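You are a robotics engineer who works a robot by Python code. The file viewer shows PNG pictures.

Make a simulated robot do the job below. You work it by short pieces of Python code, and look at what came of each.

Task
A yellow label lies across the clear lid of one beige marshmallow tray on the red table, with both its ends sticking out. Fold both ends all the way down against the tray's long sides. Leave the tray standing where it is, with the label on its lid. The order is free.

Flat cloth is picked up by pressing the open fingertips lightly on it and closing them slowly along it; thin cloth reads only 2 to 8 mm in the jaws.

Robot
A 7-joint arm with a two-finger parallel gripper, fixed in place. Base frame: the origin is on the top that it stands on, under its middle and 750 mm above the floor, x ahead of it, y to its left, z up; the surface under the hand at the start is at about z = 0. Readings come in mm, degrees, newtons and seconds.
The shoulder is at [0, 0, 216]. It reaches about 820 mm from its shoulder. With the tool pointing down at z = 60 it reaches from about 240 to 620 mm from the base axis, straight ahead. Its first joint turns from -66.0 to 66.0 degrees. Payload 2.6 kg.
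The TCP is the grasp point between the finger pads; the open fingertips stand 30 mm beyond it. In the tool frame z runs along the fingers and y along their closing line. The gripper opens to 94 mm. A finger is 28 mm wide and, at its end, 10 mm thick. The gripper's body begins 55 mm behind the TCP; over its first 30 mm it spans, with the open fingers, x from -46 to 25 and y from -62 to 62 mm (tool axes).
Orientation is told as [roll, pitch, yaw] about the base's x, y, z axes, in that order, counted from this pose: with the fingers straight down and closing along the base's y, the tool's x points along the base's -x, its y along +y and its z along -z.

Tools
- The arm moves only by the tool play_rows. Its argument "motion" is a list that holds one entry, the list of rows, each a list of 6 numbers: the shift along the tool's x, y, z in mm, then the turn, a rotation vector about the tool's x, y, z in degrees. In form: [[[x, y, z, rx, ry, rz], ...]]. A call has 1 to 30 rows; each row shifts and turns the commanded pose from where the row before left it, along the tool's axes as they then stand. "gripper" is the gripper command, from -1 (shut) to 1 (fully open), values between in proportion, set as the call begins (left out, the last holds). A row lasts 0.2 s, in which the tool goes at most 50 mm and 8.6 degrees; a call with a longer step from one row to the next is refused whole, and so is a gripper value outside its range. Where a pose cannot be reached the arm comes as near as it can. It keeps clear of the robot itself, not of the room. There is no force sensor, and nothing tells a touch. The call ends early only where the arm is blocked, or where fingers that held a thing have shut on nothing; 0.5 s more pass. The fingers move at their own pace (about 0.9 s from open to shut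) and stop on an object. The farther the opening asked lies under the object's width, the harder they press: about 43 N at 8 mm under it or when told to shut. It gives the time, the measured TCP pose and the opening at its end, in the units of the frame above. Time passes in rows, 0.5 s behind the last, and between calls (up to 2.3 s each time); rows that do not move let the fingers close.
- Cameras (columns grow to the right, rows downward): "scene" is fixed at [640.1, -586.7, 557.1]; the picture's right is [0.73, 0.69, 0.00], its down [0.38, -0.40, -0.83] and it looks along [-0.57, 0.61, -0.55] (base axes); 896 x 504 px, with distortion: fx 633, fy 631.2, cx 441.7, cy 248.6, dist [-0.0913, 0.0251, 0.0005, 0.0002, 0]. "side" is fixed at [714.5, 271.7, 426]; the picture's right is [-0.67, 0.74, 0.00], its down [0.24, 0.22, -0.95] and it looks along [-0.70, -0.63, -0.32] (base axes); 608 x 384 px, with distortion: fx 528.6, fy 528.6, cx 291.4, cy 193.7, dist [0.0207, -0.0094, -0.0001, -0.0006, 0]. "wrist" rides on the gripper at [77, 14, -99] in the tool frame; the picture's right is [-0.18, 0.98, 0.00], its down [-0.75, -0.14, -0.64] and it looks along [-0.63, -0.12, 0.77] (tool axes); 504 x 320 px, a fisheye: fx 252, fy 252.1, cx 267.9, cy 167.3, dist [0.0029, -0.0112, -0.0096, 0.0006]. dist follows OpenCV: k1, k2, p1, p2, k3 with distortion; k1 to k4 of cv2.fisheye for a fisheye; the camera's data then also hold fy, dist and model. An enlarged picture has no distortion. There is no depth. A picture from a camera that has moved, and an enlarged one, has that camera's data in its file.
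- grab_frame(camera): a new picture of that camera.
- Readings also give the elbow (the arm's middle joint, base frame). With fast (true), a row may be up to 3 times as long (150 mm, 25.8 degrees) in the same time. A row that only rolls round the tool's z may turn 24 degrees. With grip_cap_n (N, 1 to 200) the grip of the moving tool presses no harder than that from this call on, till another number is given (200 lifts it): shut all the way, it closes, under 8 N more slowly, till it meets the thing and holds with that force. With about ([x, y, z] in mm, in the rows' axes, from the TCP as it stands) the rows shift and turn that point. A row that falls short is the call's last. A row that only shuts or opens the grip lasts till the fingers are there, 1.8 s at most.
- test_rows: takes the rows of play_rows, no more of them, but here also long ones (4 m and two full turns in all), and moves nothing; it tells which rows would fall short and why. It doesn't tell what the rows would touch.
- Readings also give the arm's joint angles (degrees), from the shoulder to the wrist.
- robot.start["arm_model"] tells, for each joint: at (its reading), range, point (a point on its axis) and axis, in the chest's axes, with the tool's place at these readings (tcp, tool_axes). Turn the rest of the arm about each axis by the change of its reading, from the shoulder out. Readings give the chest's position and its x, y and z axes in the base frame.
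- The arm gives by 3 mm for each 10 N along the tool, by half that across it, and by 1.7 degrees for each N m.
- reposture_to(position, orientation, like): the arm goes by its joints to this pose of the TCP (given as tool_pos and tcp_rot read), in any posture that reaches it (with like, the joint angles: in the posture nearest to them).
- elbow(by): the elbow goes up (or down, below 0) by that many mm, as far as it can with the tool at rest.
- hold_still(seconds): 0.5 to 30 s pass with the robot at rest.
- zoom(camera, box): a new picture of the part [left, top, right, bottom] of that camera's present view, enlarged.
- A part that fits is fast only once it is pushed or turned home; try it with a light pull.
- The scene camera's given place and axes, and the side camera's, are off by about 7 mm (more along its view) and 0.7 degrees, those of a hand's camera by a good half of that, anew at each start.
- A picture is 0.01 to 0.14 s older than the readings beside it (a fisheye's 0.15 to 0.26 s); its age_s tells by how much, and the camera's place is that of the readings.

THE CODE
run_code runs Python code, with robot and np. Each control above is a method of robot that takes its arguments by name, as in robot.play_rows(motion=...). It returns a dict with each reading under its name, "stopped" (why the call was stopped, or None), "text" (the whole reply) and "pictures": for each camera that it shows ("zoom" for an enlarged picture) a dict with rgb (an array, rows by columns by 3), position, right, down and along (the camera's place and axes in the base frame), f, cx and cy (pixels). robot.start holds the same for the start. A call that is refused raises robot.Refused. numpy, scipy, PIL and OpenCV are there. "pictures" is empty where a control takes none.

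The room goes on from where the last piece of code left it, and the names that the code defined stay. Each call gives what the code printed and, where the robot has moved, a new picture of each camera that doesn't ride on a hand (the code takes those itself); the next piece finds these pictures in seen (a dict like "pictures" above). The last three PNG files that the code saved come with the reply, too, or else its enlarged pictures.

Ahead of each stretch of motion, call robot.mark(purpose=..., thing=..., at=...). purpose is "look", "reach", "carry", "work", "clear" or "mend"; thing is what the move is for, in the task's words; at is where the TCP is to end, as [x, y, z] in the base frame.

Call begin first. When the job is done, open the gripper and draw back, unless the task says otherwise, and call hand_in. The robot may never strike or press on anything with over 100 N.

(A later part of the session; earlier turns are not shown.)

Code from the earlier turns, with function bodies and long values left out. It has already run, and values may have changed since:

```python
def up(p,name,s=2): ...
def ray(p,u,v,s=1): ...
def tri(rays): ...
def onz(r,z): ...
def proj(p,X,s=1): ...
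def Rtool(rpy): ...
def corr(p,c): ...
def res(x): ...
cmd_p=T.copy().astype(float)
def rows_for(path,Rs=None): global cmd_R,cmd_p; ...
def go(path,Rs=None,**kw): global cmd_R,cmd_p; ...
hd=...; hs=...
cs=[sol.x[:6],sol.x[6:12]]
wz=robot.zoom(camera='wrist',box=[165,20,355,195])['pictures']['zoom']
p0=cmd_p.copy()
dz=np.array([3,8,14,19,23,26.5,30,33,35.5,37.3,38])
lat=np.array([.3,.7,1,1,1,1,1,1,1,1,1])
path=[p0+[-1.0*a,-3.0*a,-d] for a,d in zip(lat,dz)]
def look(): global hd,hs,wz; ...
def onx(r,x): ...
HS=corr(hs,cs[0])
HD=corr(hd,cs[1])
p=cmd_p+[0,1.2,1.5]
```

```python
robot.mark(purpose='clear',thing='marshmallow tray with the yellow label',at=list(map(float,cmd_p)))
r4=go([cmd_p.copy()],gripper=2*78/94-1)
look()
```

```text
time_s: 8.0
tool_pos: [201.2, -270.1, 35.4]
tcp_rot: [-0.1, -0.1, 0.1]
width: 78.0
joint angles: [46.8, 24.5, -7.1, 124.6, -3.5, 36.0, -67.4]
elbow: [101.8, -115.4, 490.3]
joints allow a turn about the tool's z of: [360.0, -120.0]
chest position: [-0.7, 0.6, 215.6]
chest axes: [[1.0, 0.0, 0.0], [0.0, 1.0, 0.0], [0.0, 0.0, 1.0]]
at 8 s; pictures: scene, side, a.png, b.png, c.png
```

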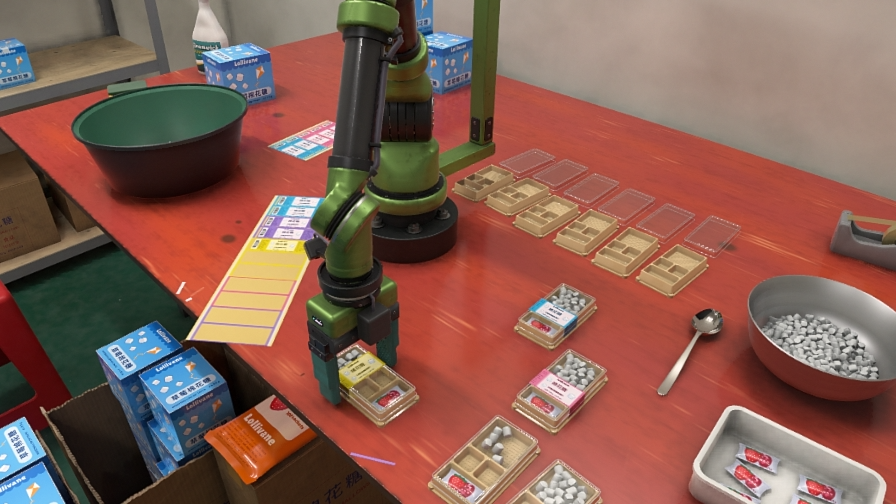

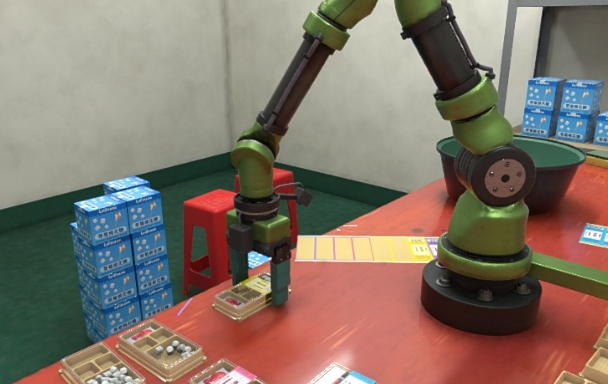

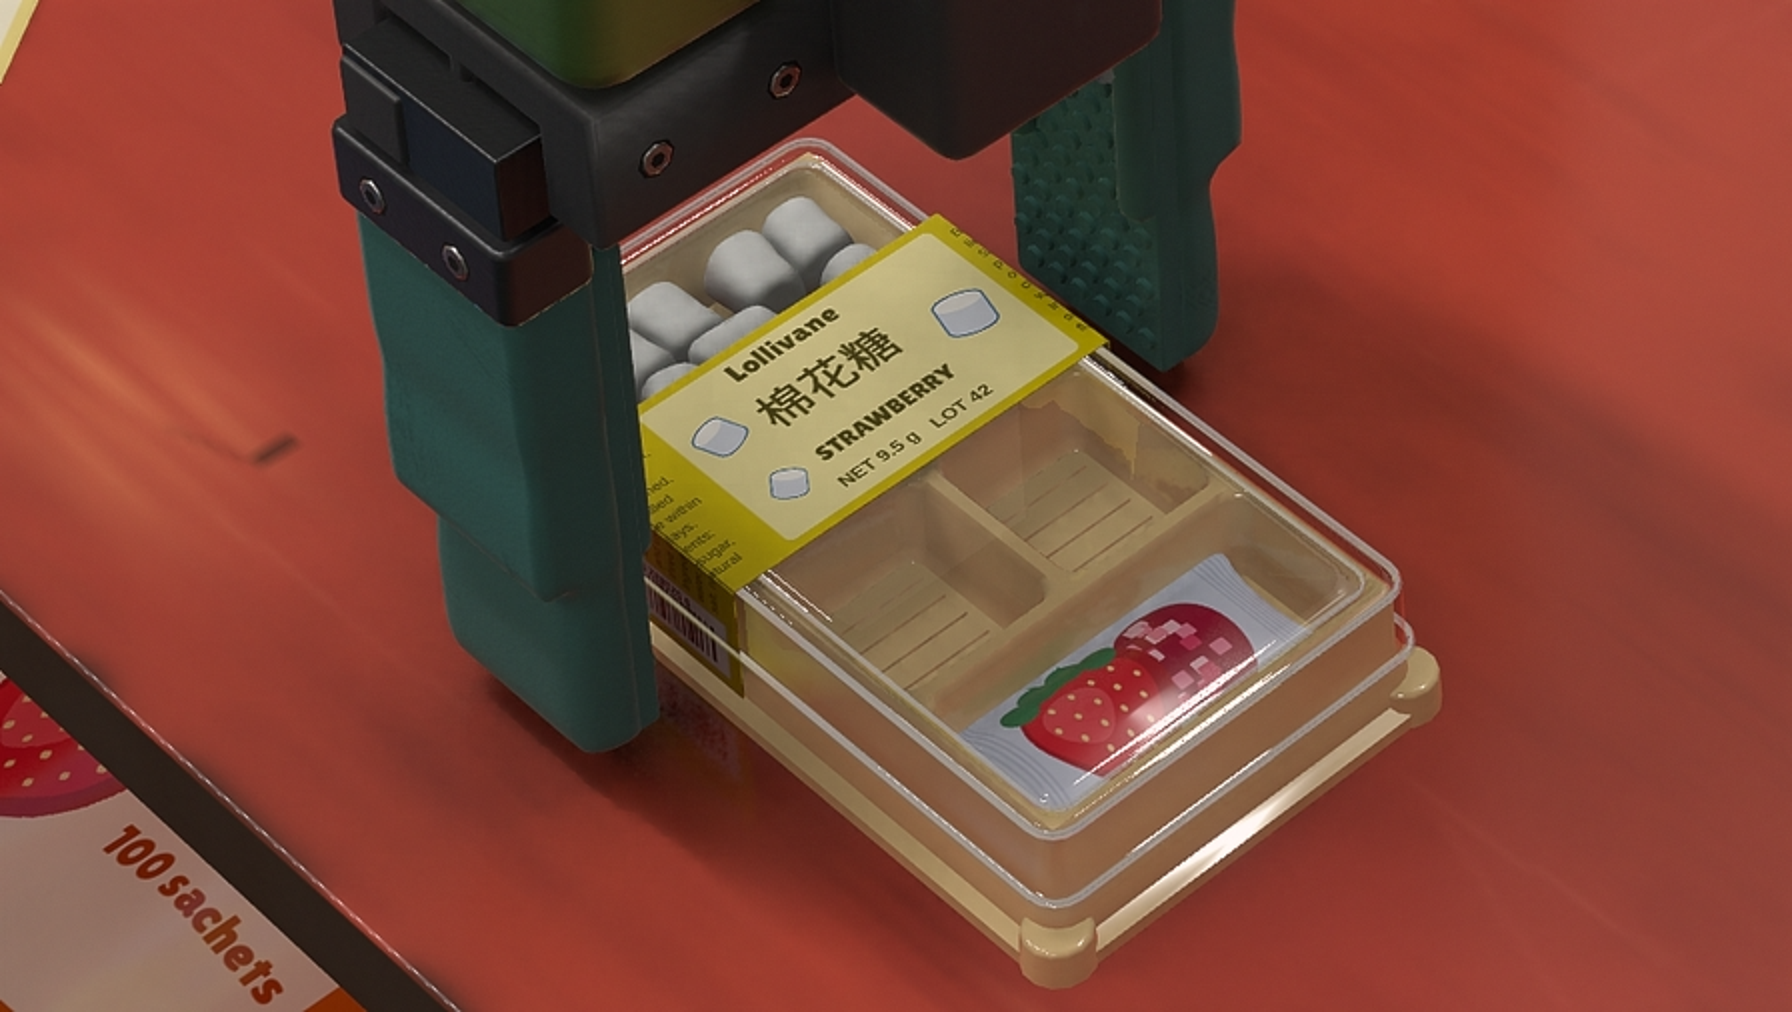

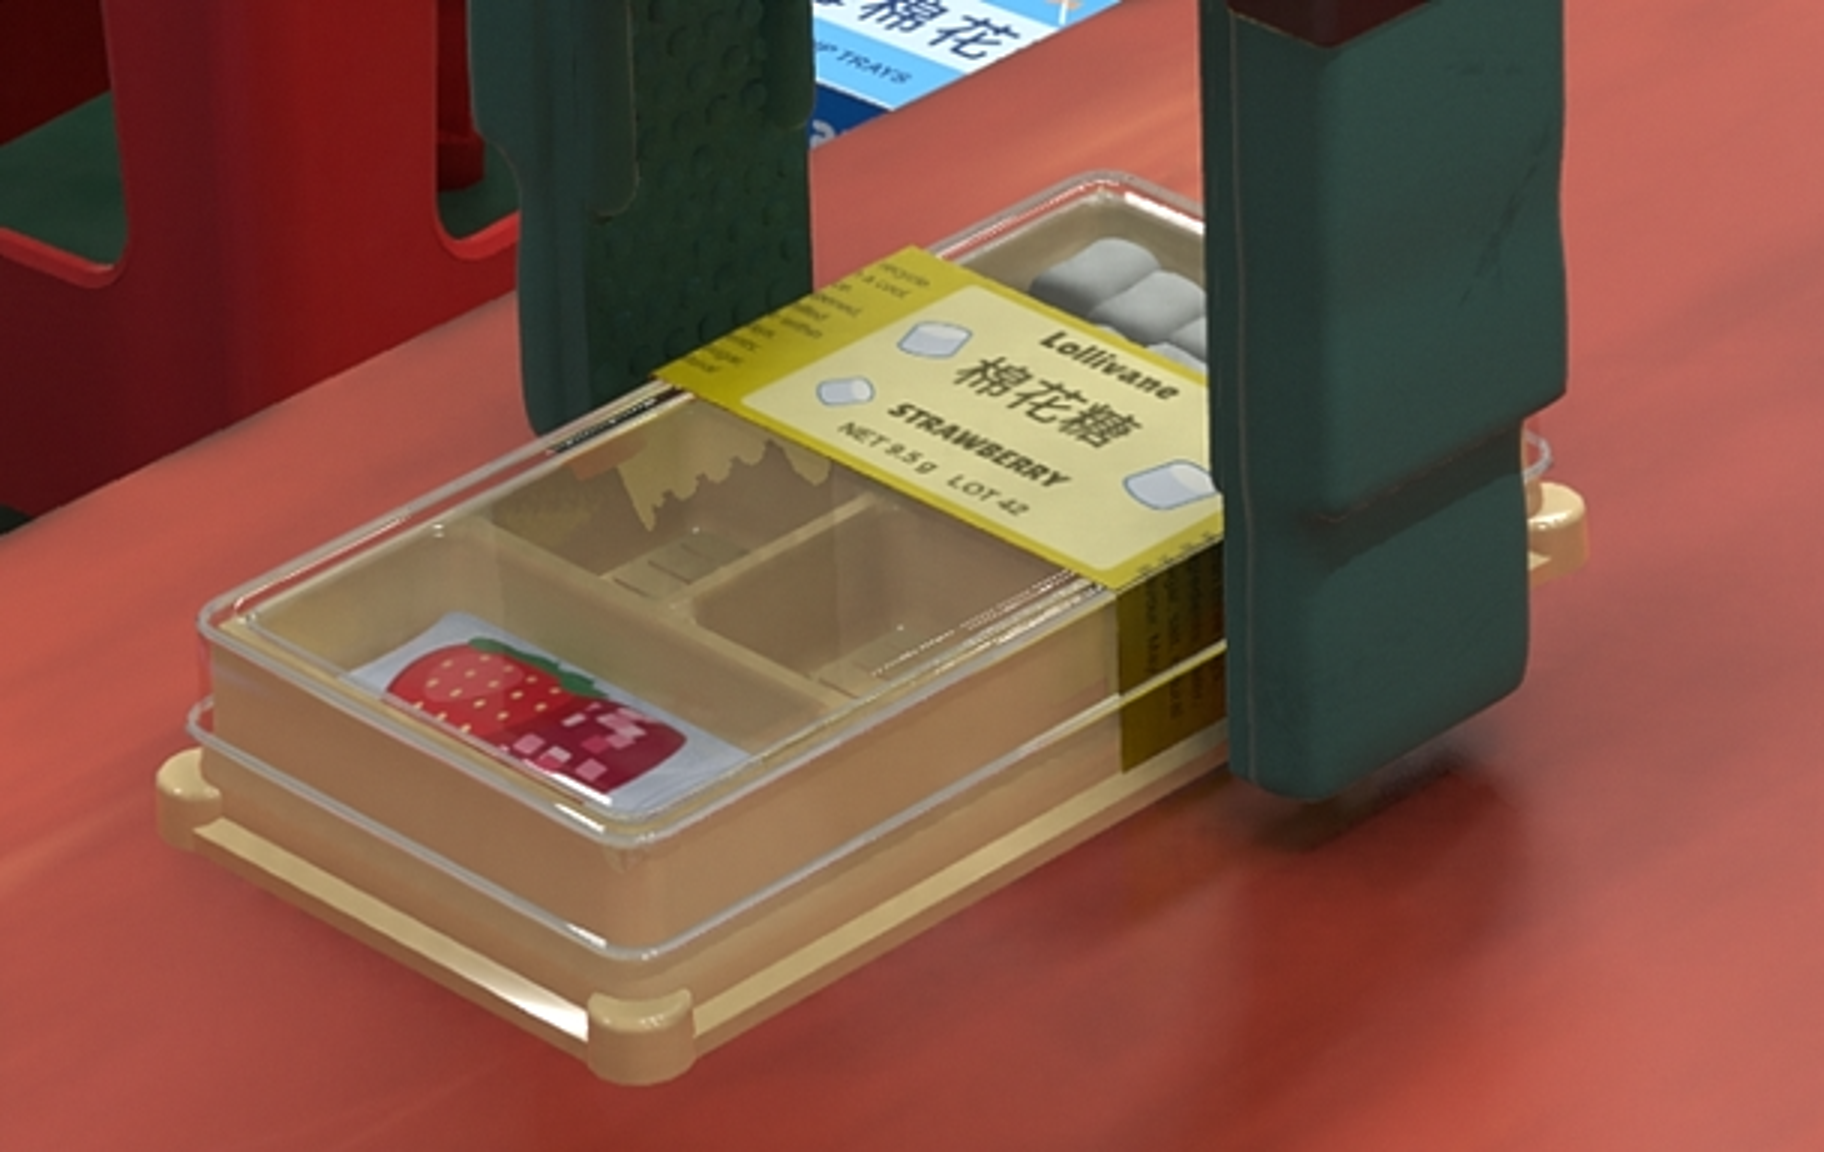

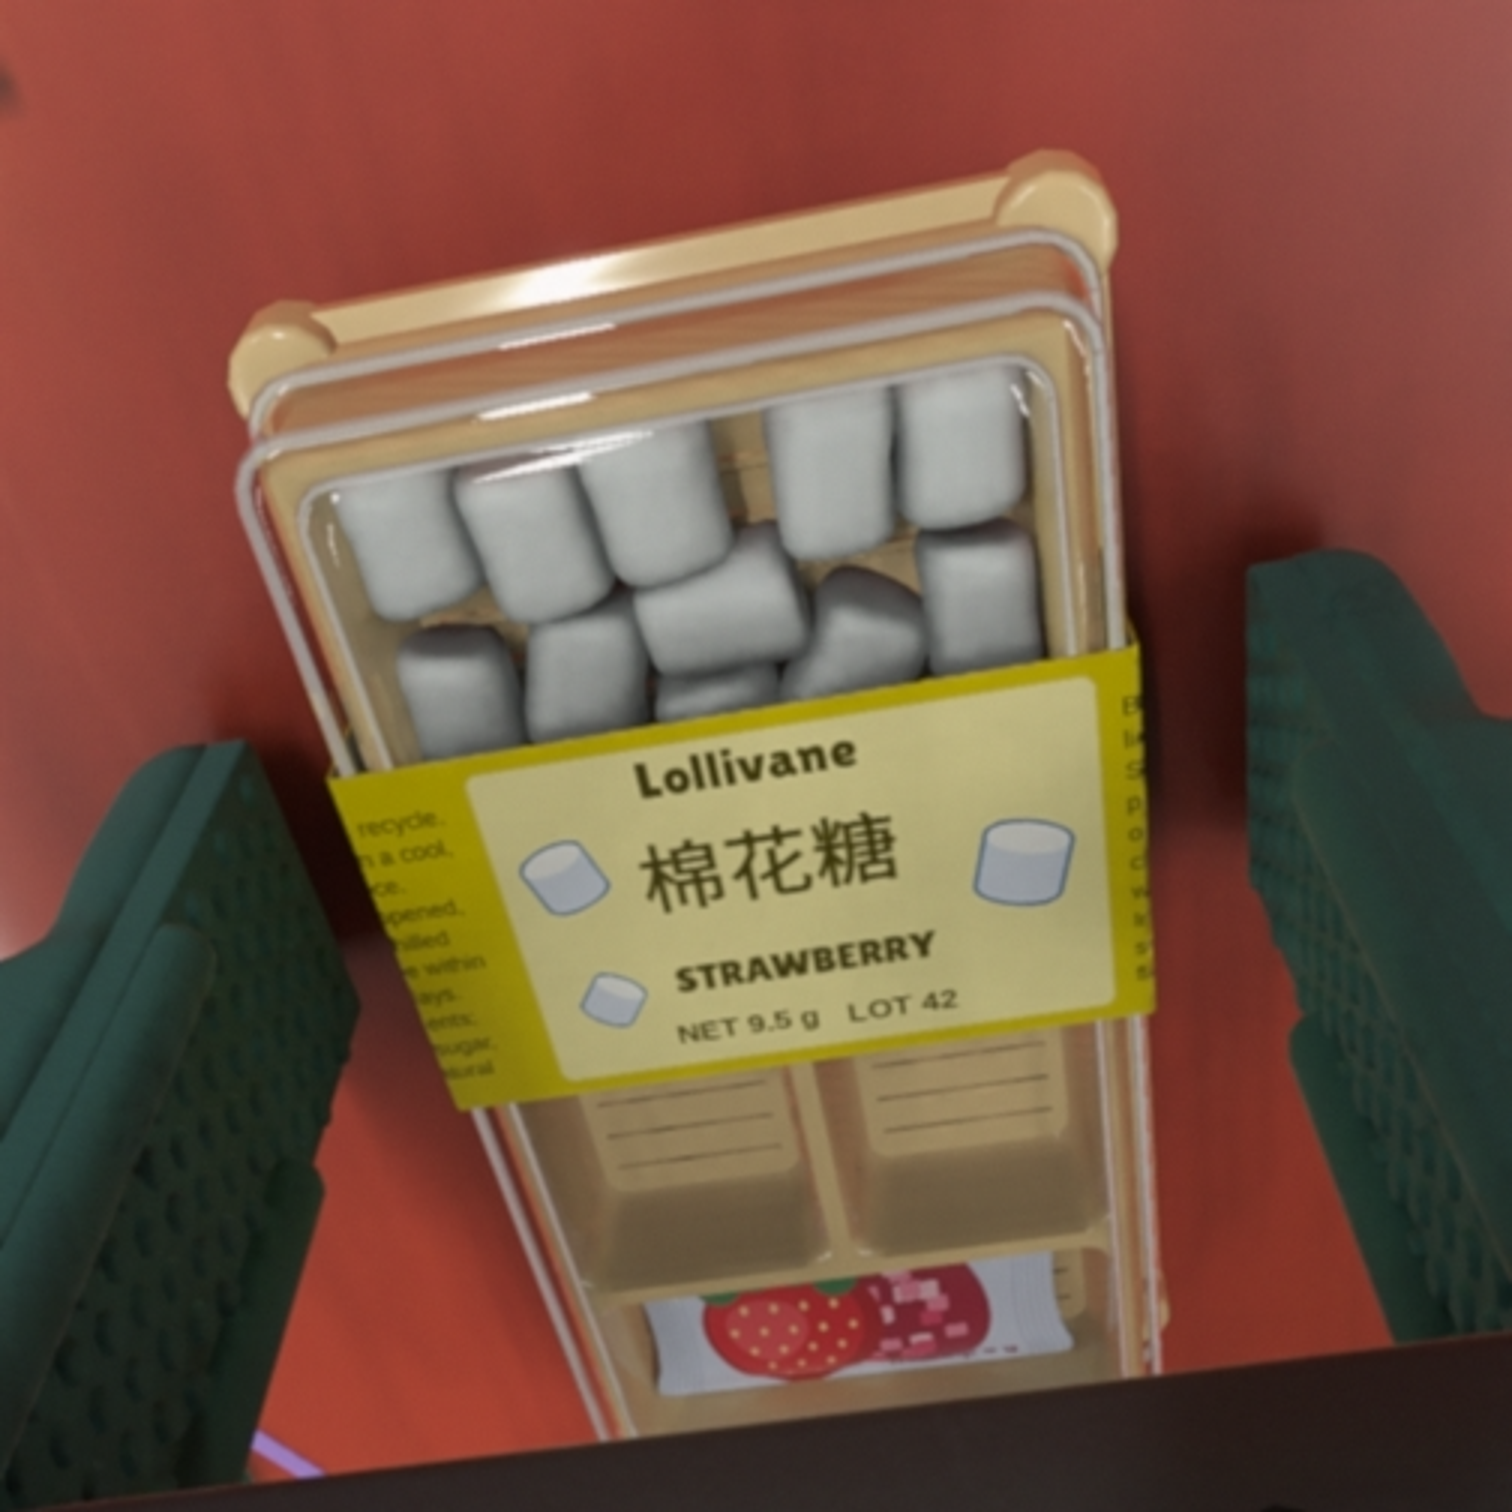

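```python
n=6;t=np.arange(1,n+1)/n;s=t*t*(3-2*t)
path=[cmd_p+[0,0,125*a] for a in s]
robot.mark(purpose='clear',thing='marshmallow tray with the yellow label',at=list(map(float,path[-1])))
r5=go(path,gripper=1)
look()
```

```text
time_s: 9.6
tool_pos: [201.4, -269.6, 160.8]
tcp_rot: [-0.1, -0.1, 0.1]
width: 94.0
joint angles: [44.5, 7.8, -9.3, 118.3, -15.6, 63.2, -71.8]
elbow: [46.1, -50.7, 519.0]
joints allow a turn about the tool's z of: [250.0, -100.0]
chest position: [-0.7, 0.6, 215.6]
chest axes: [[1.0, 0.0, 0.0], [0.0, 1.0, 0.0], [0.0, 0.0, 1.0]]
at 10 s; pictures: scene, side, a.png, b.png, c.png
```

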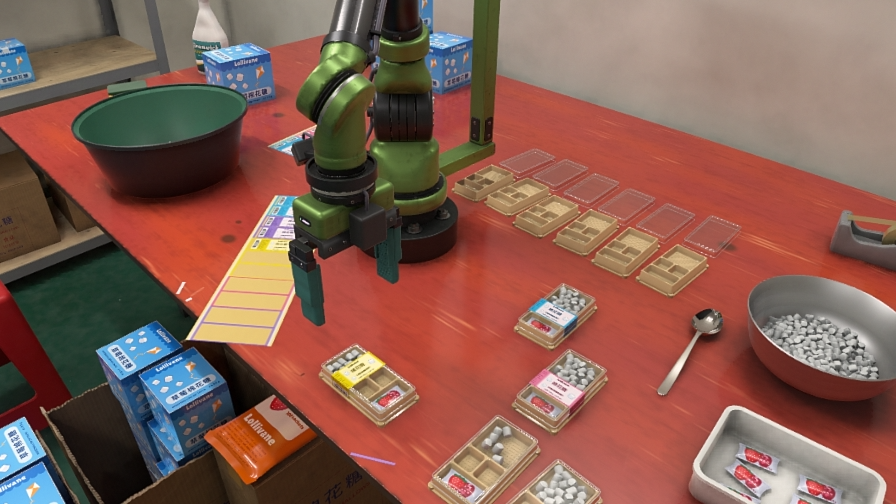

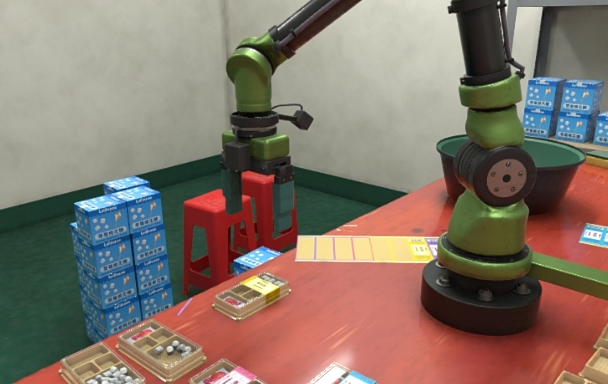

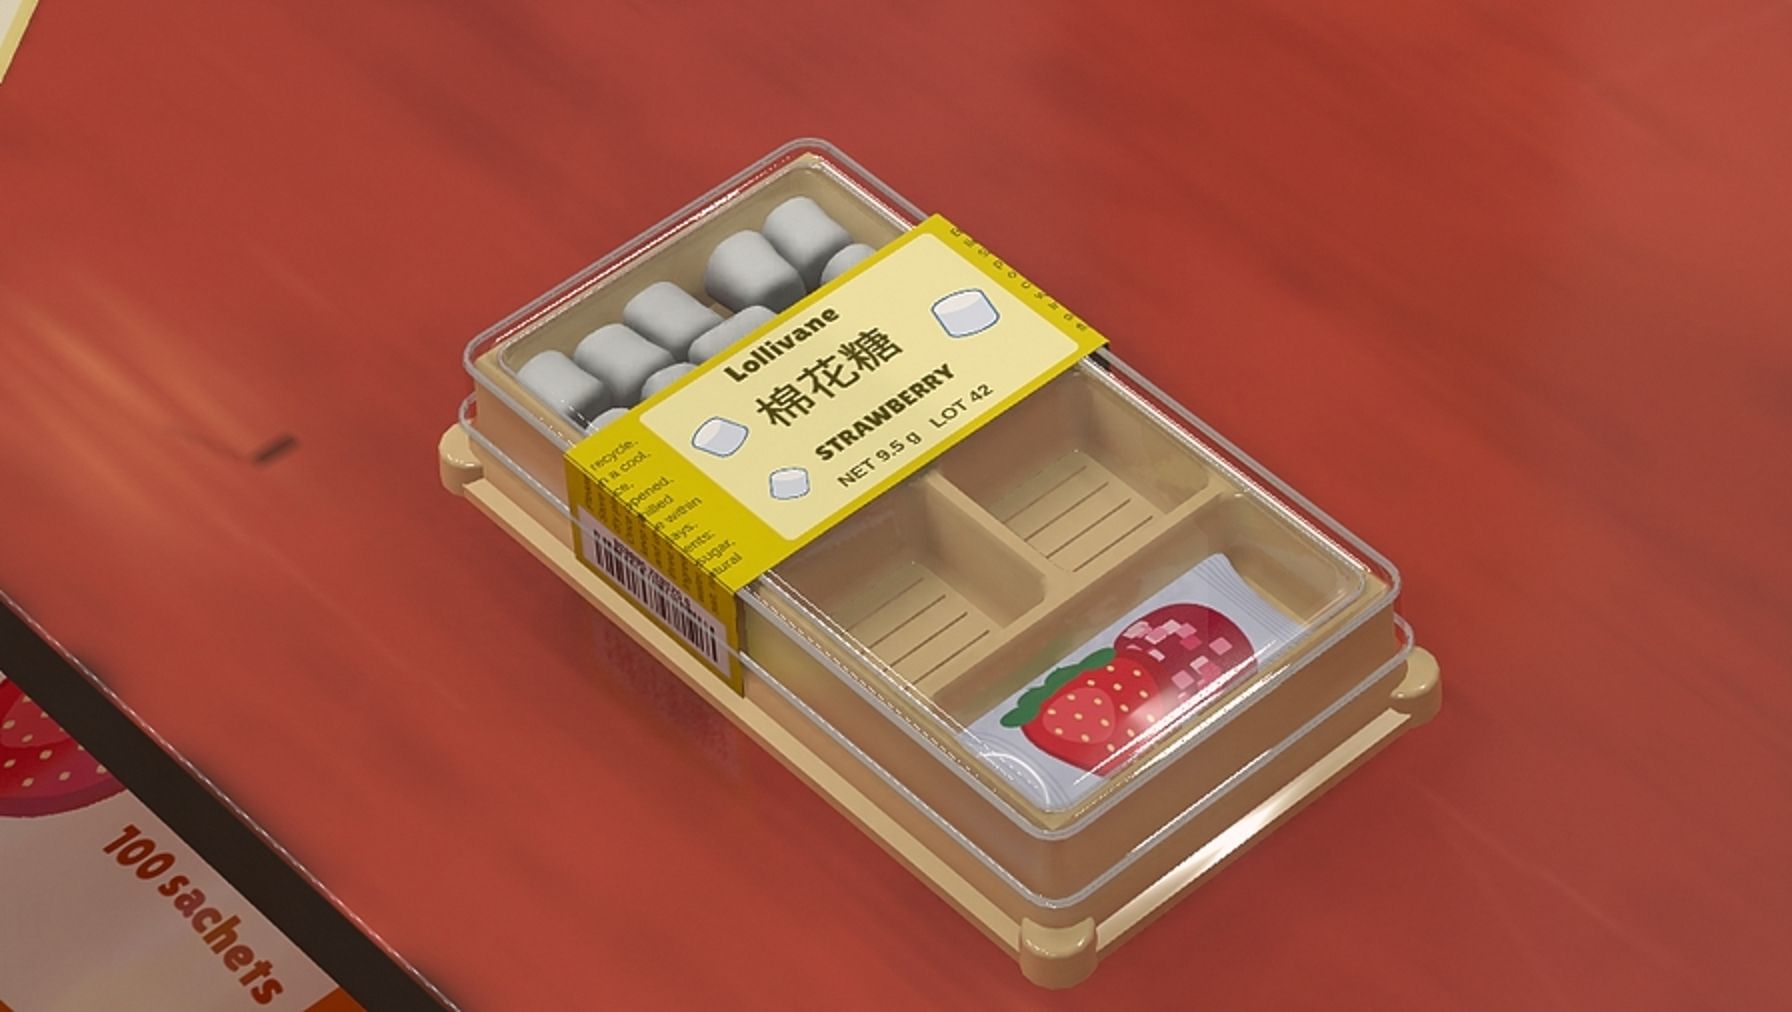

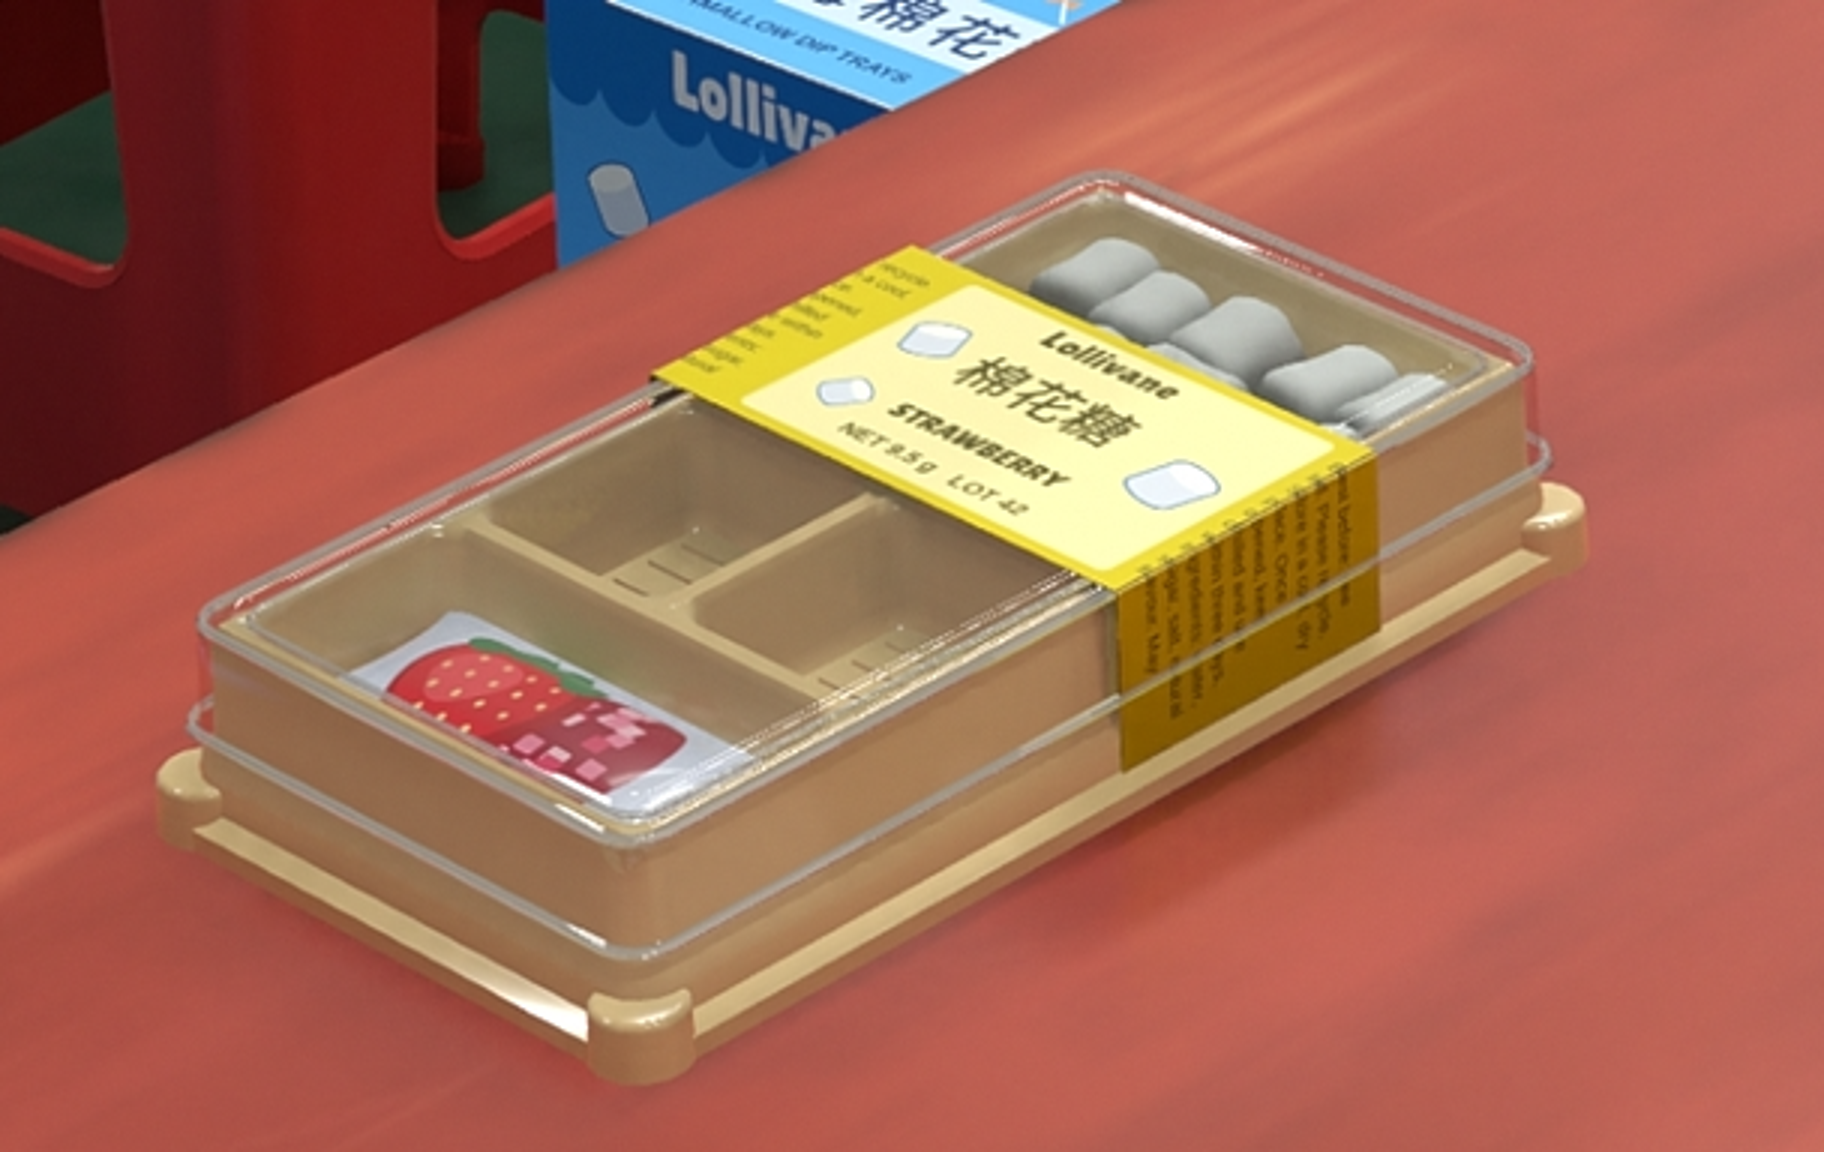

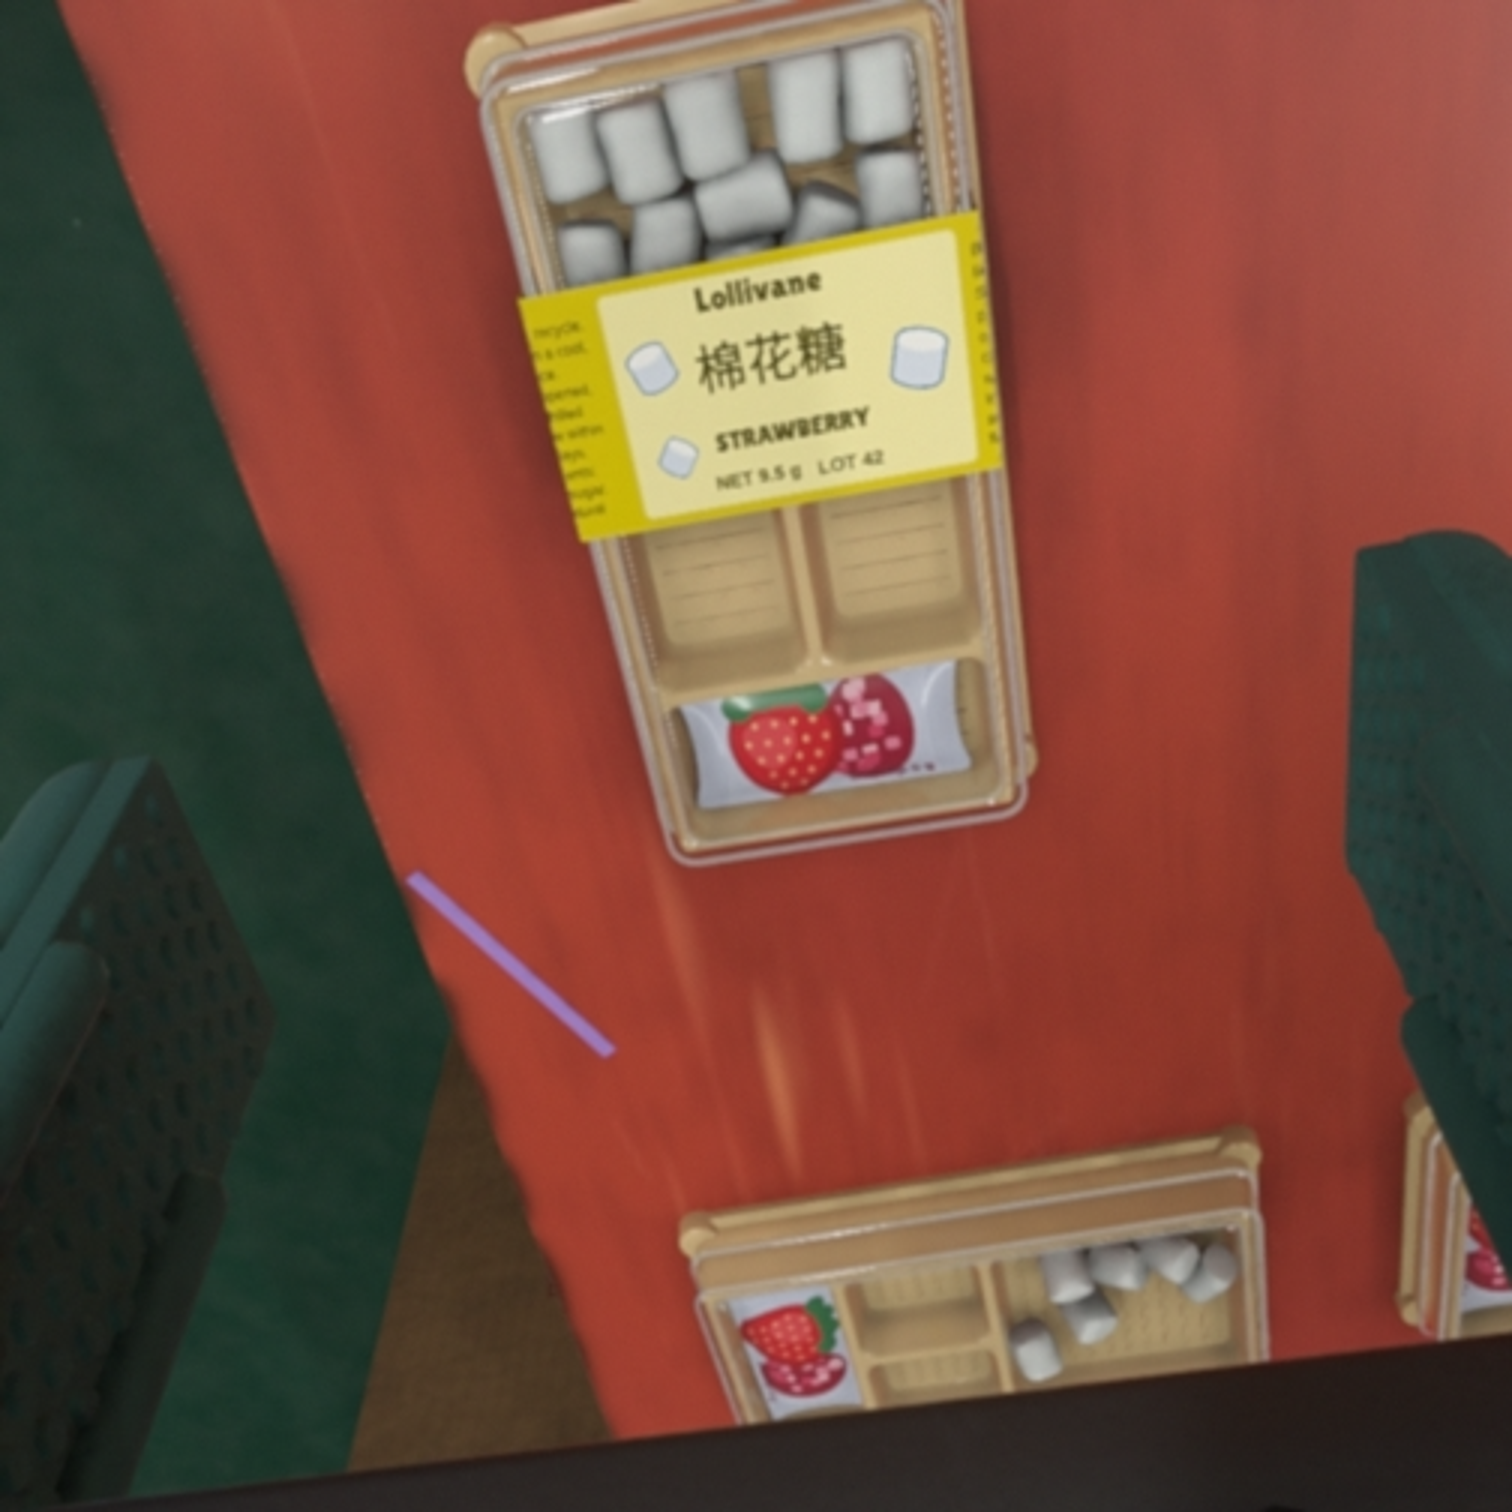

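Request:
hand_in()

```text
Handed in.
```

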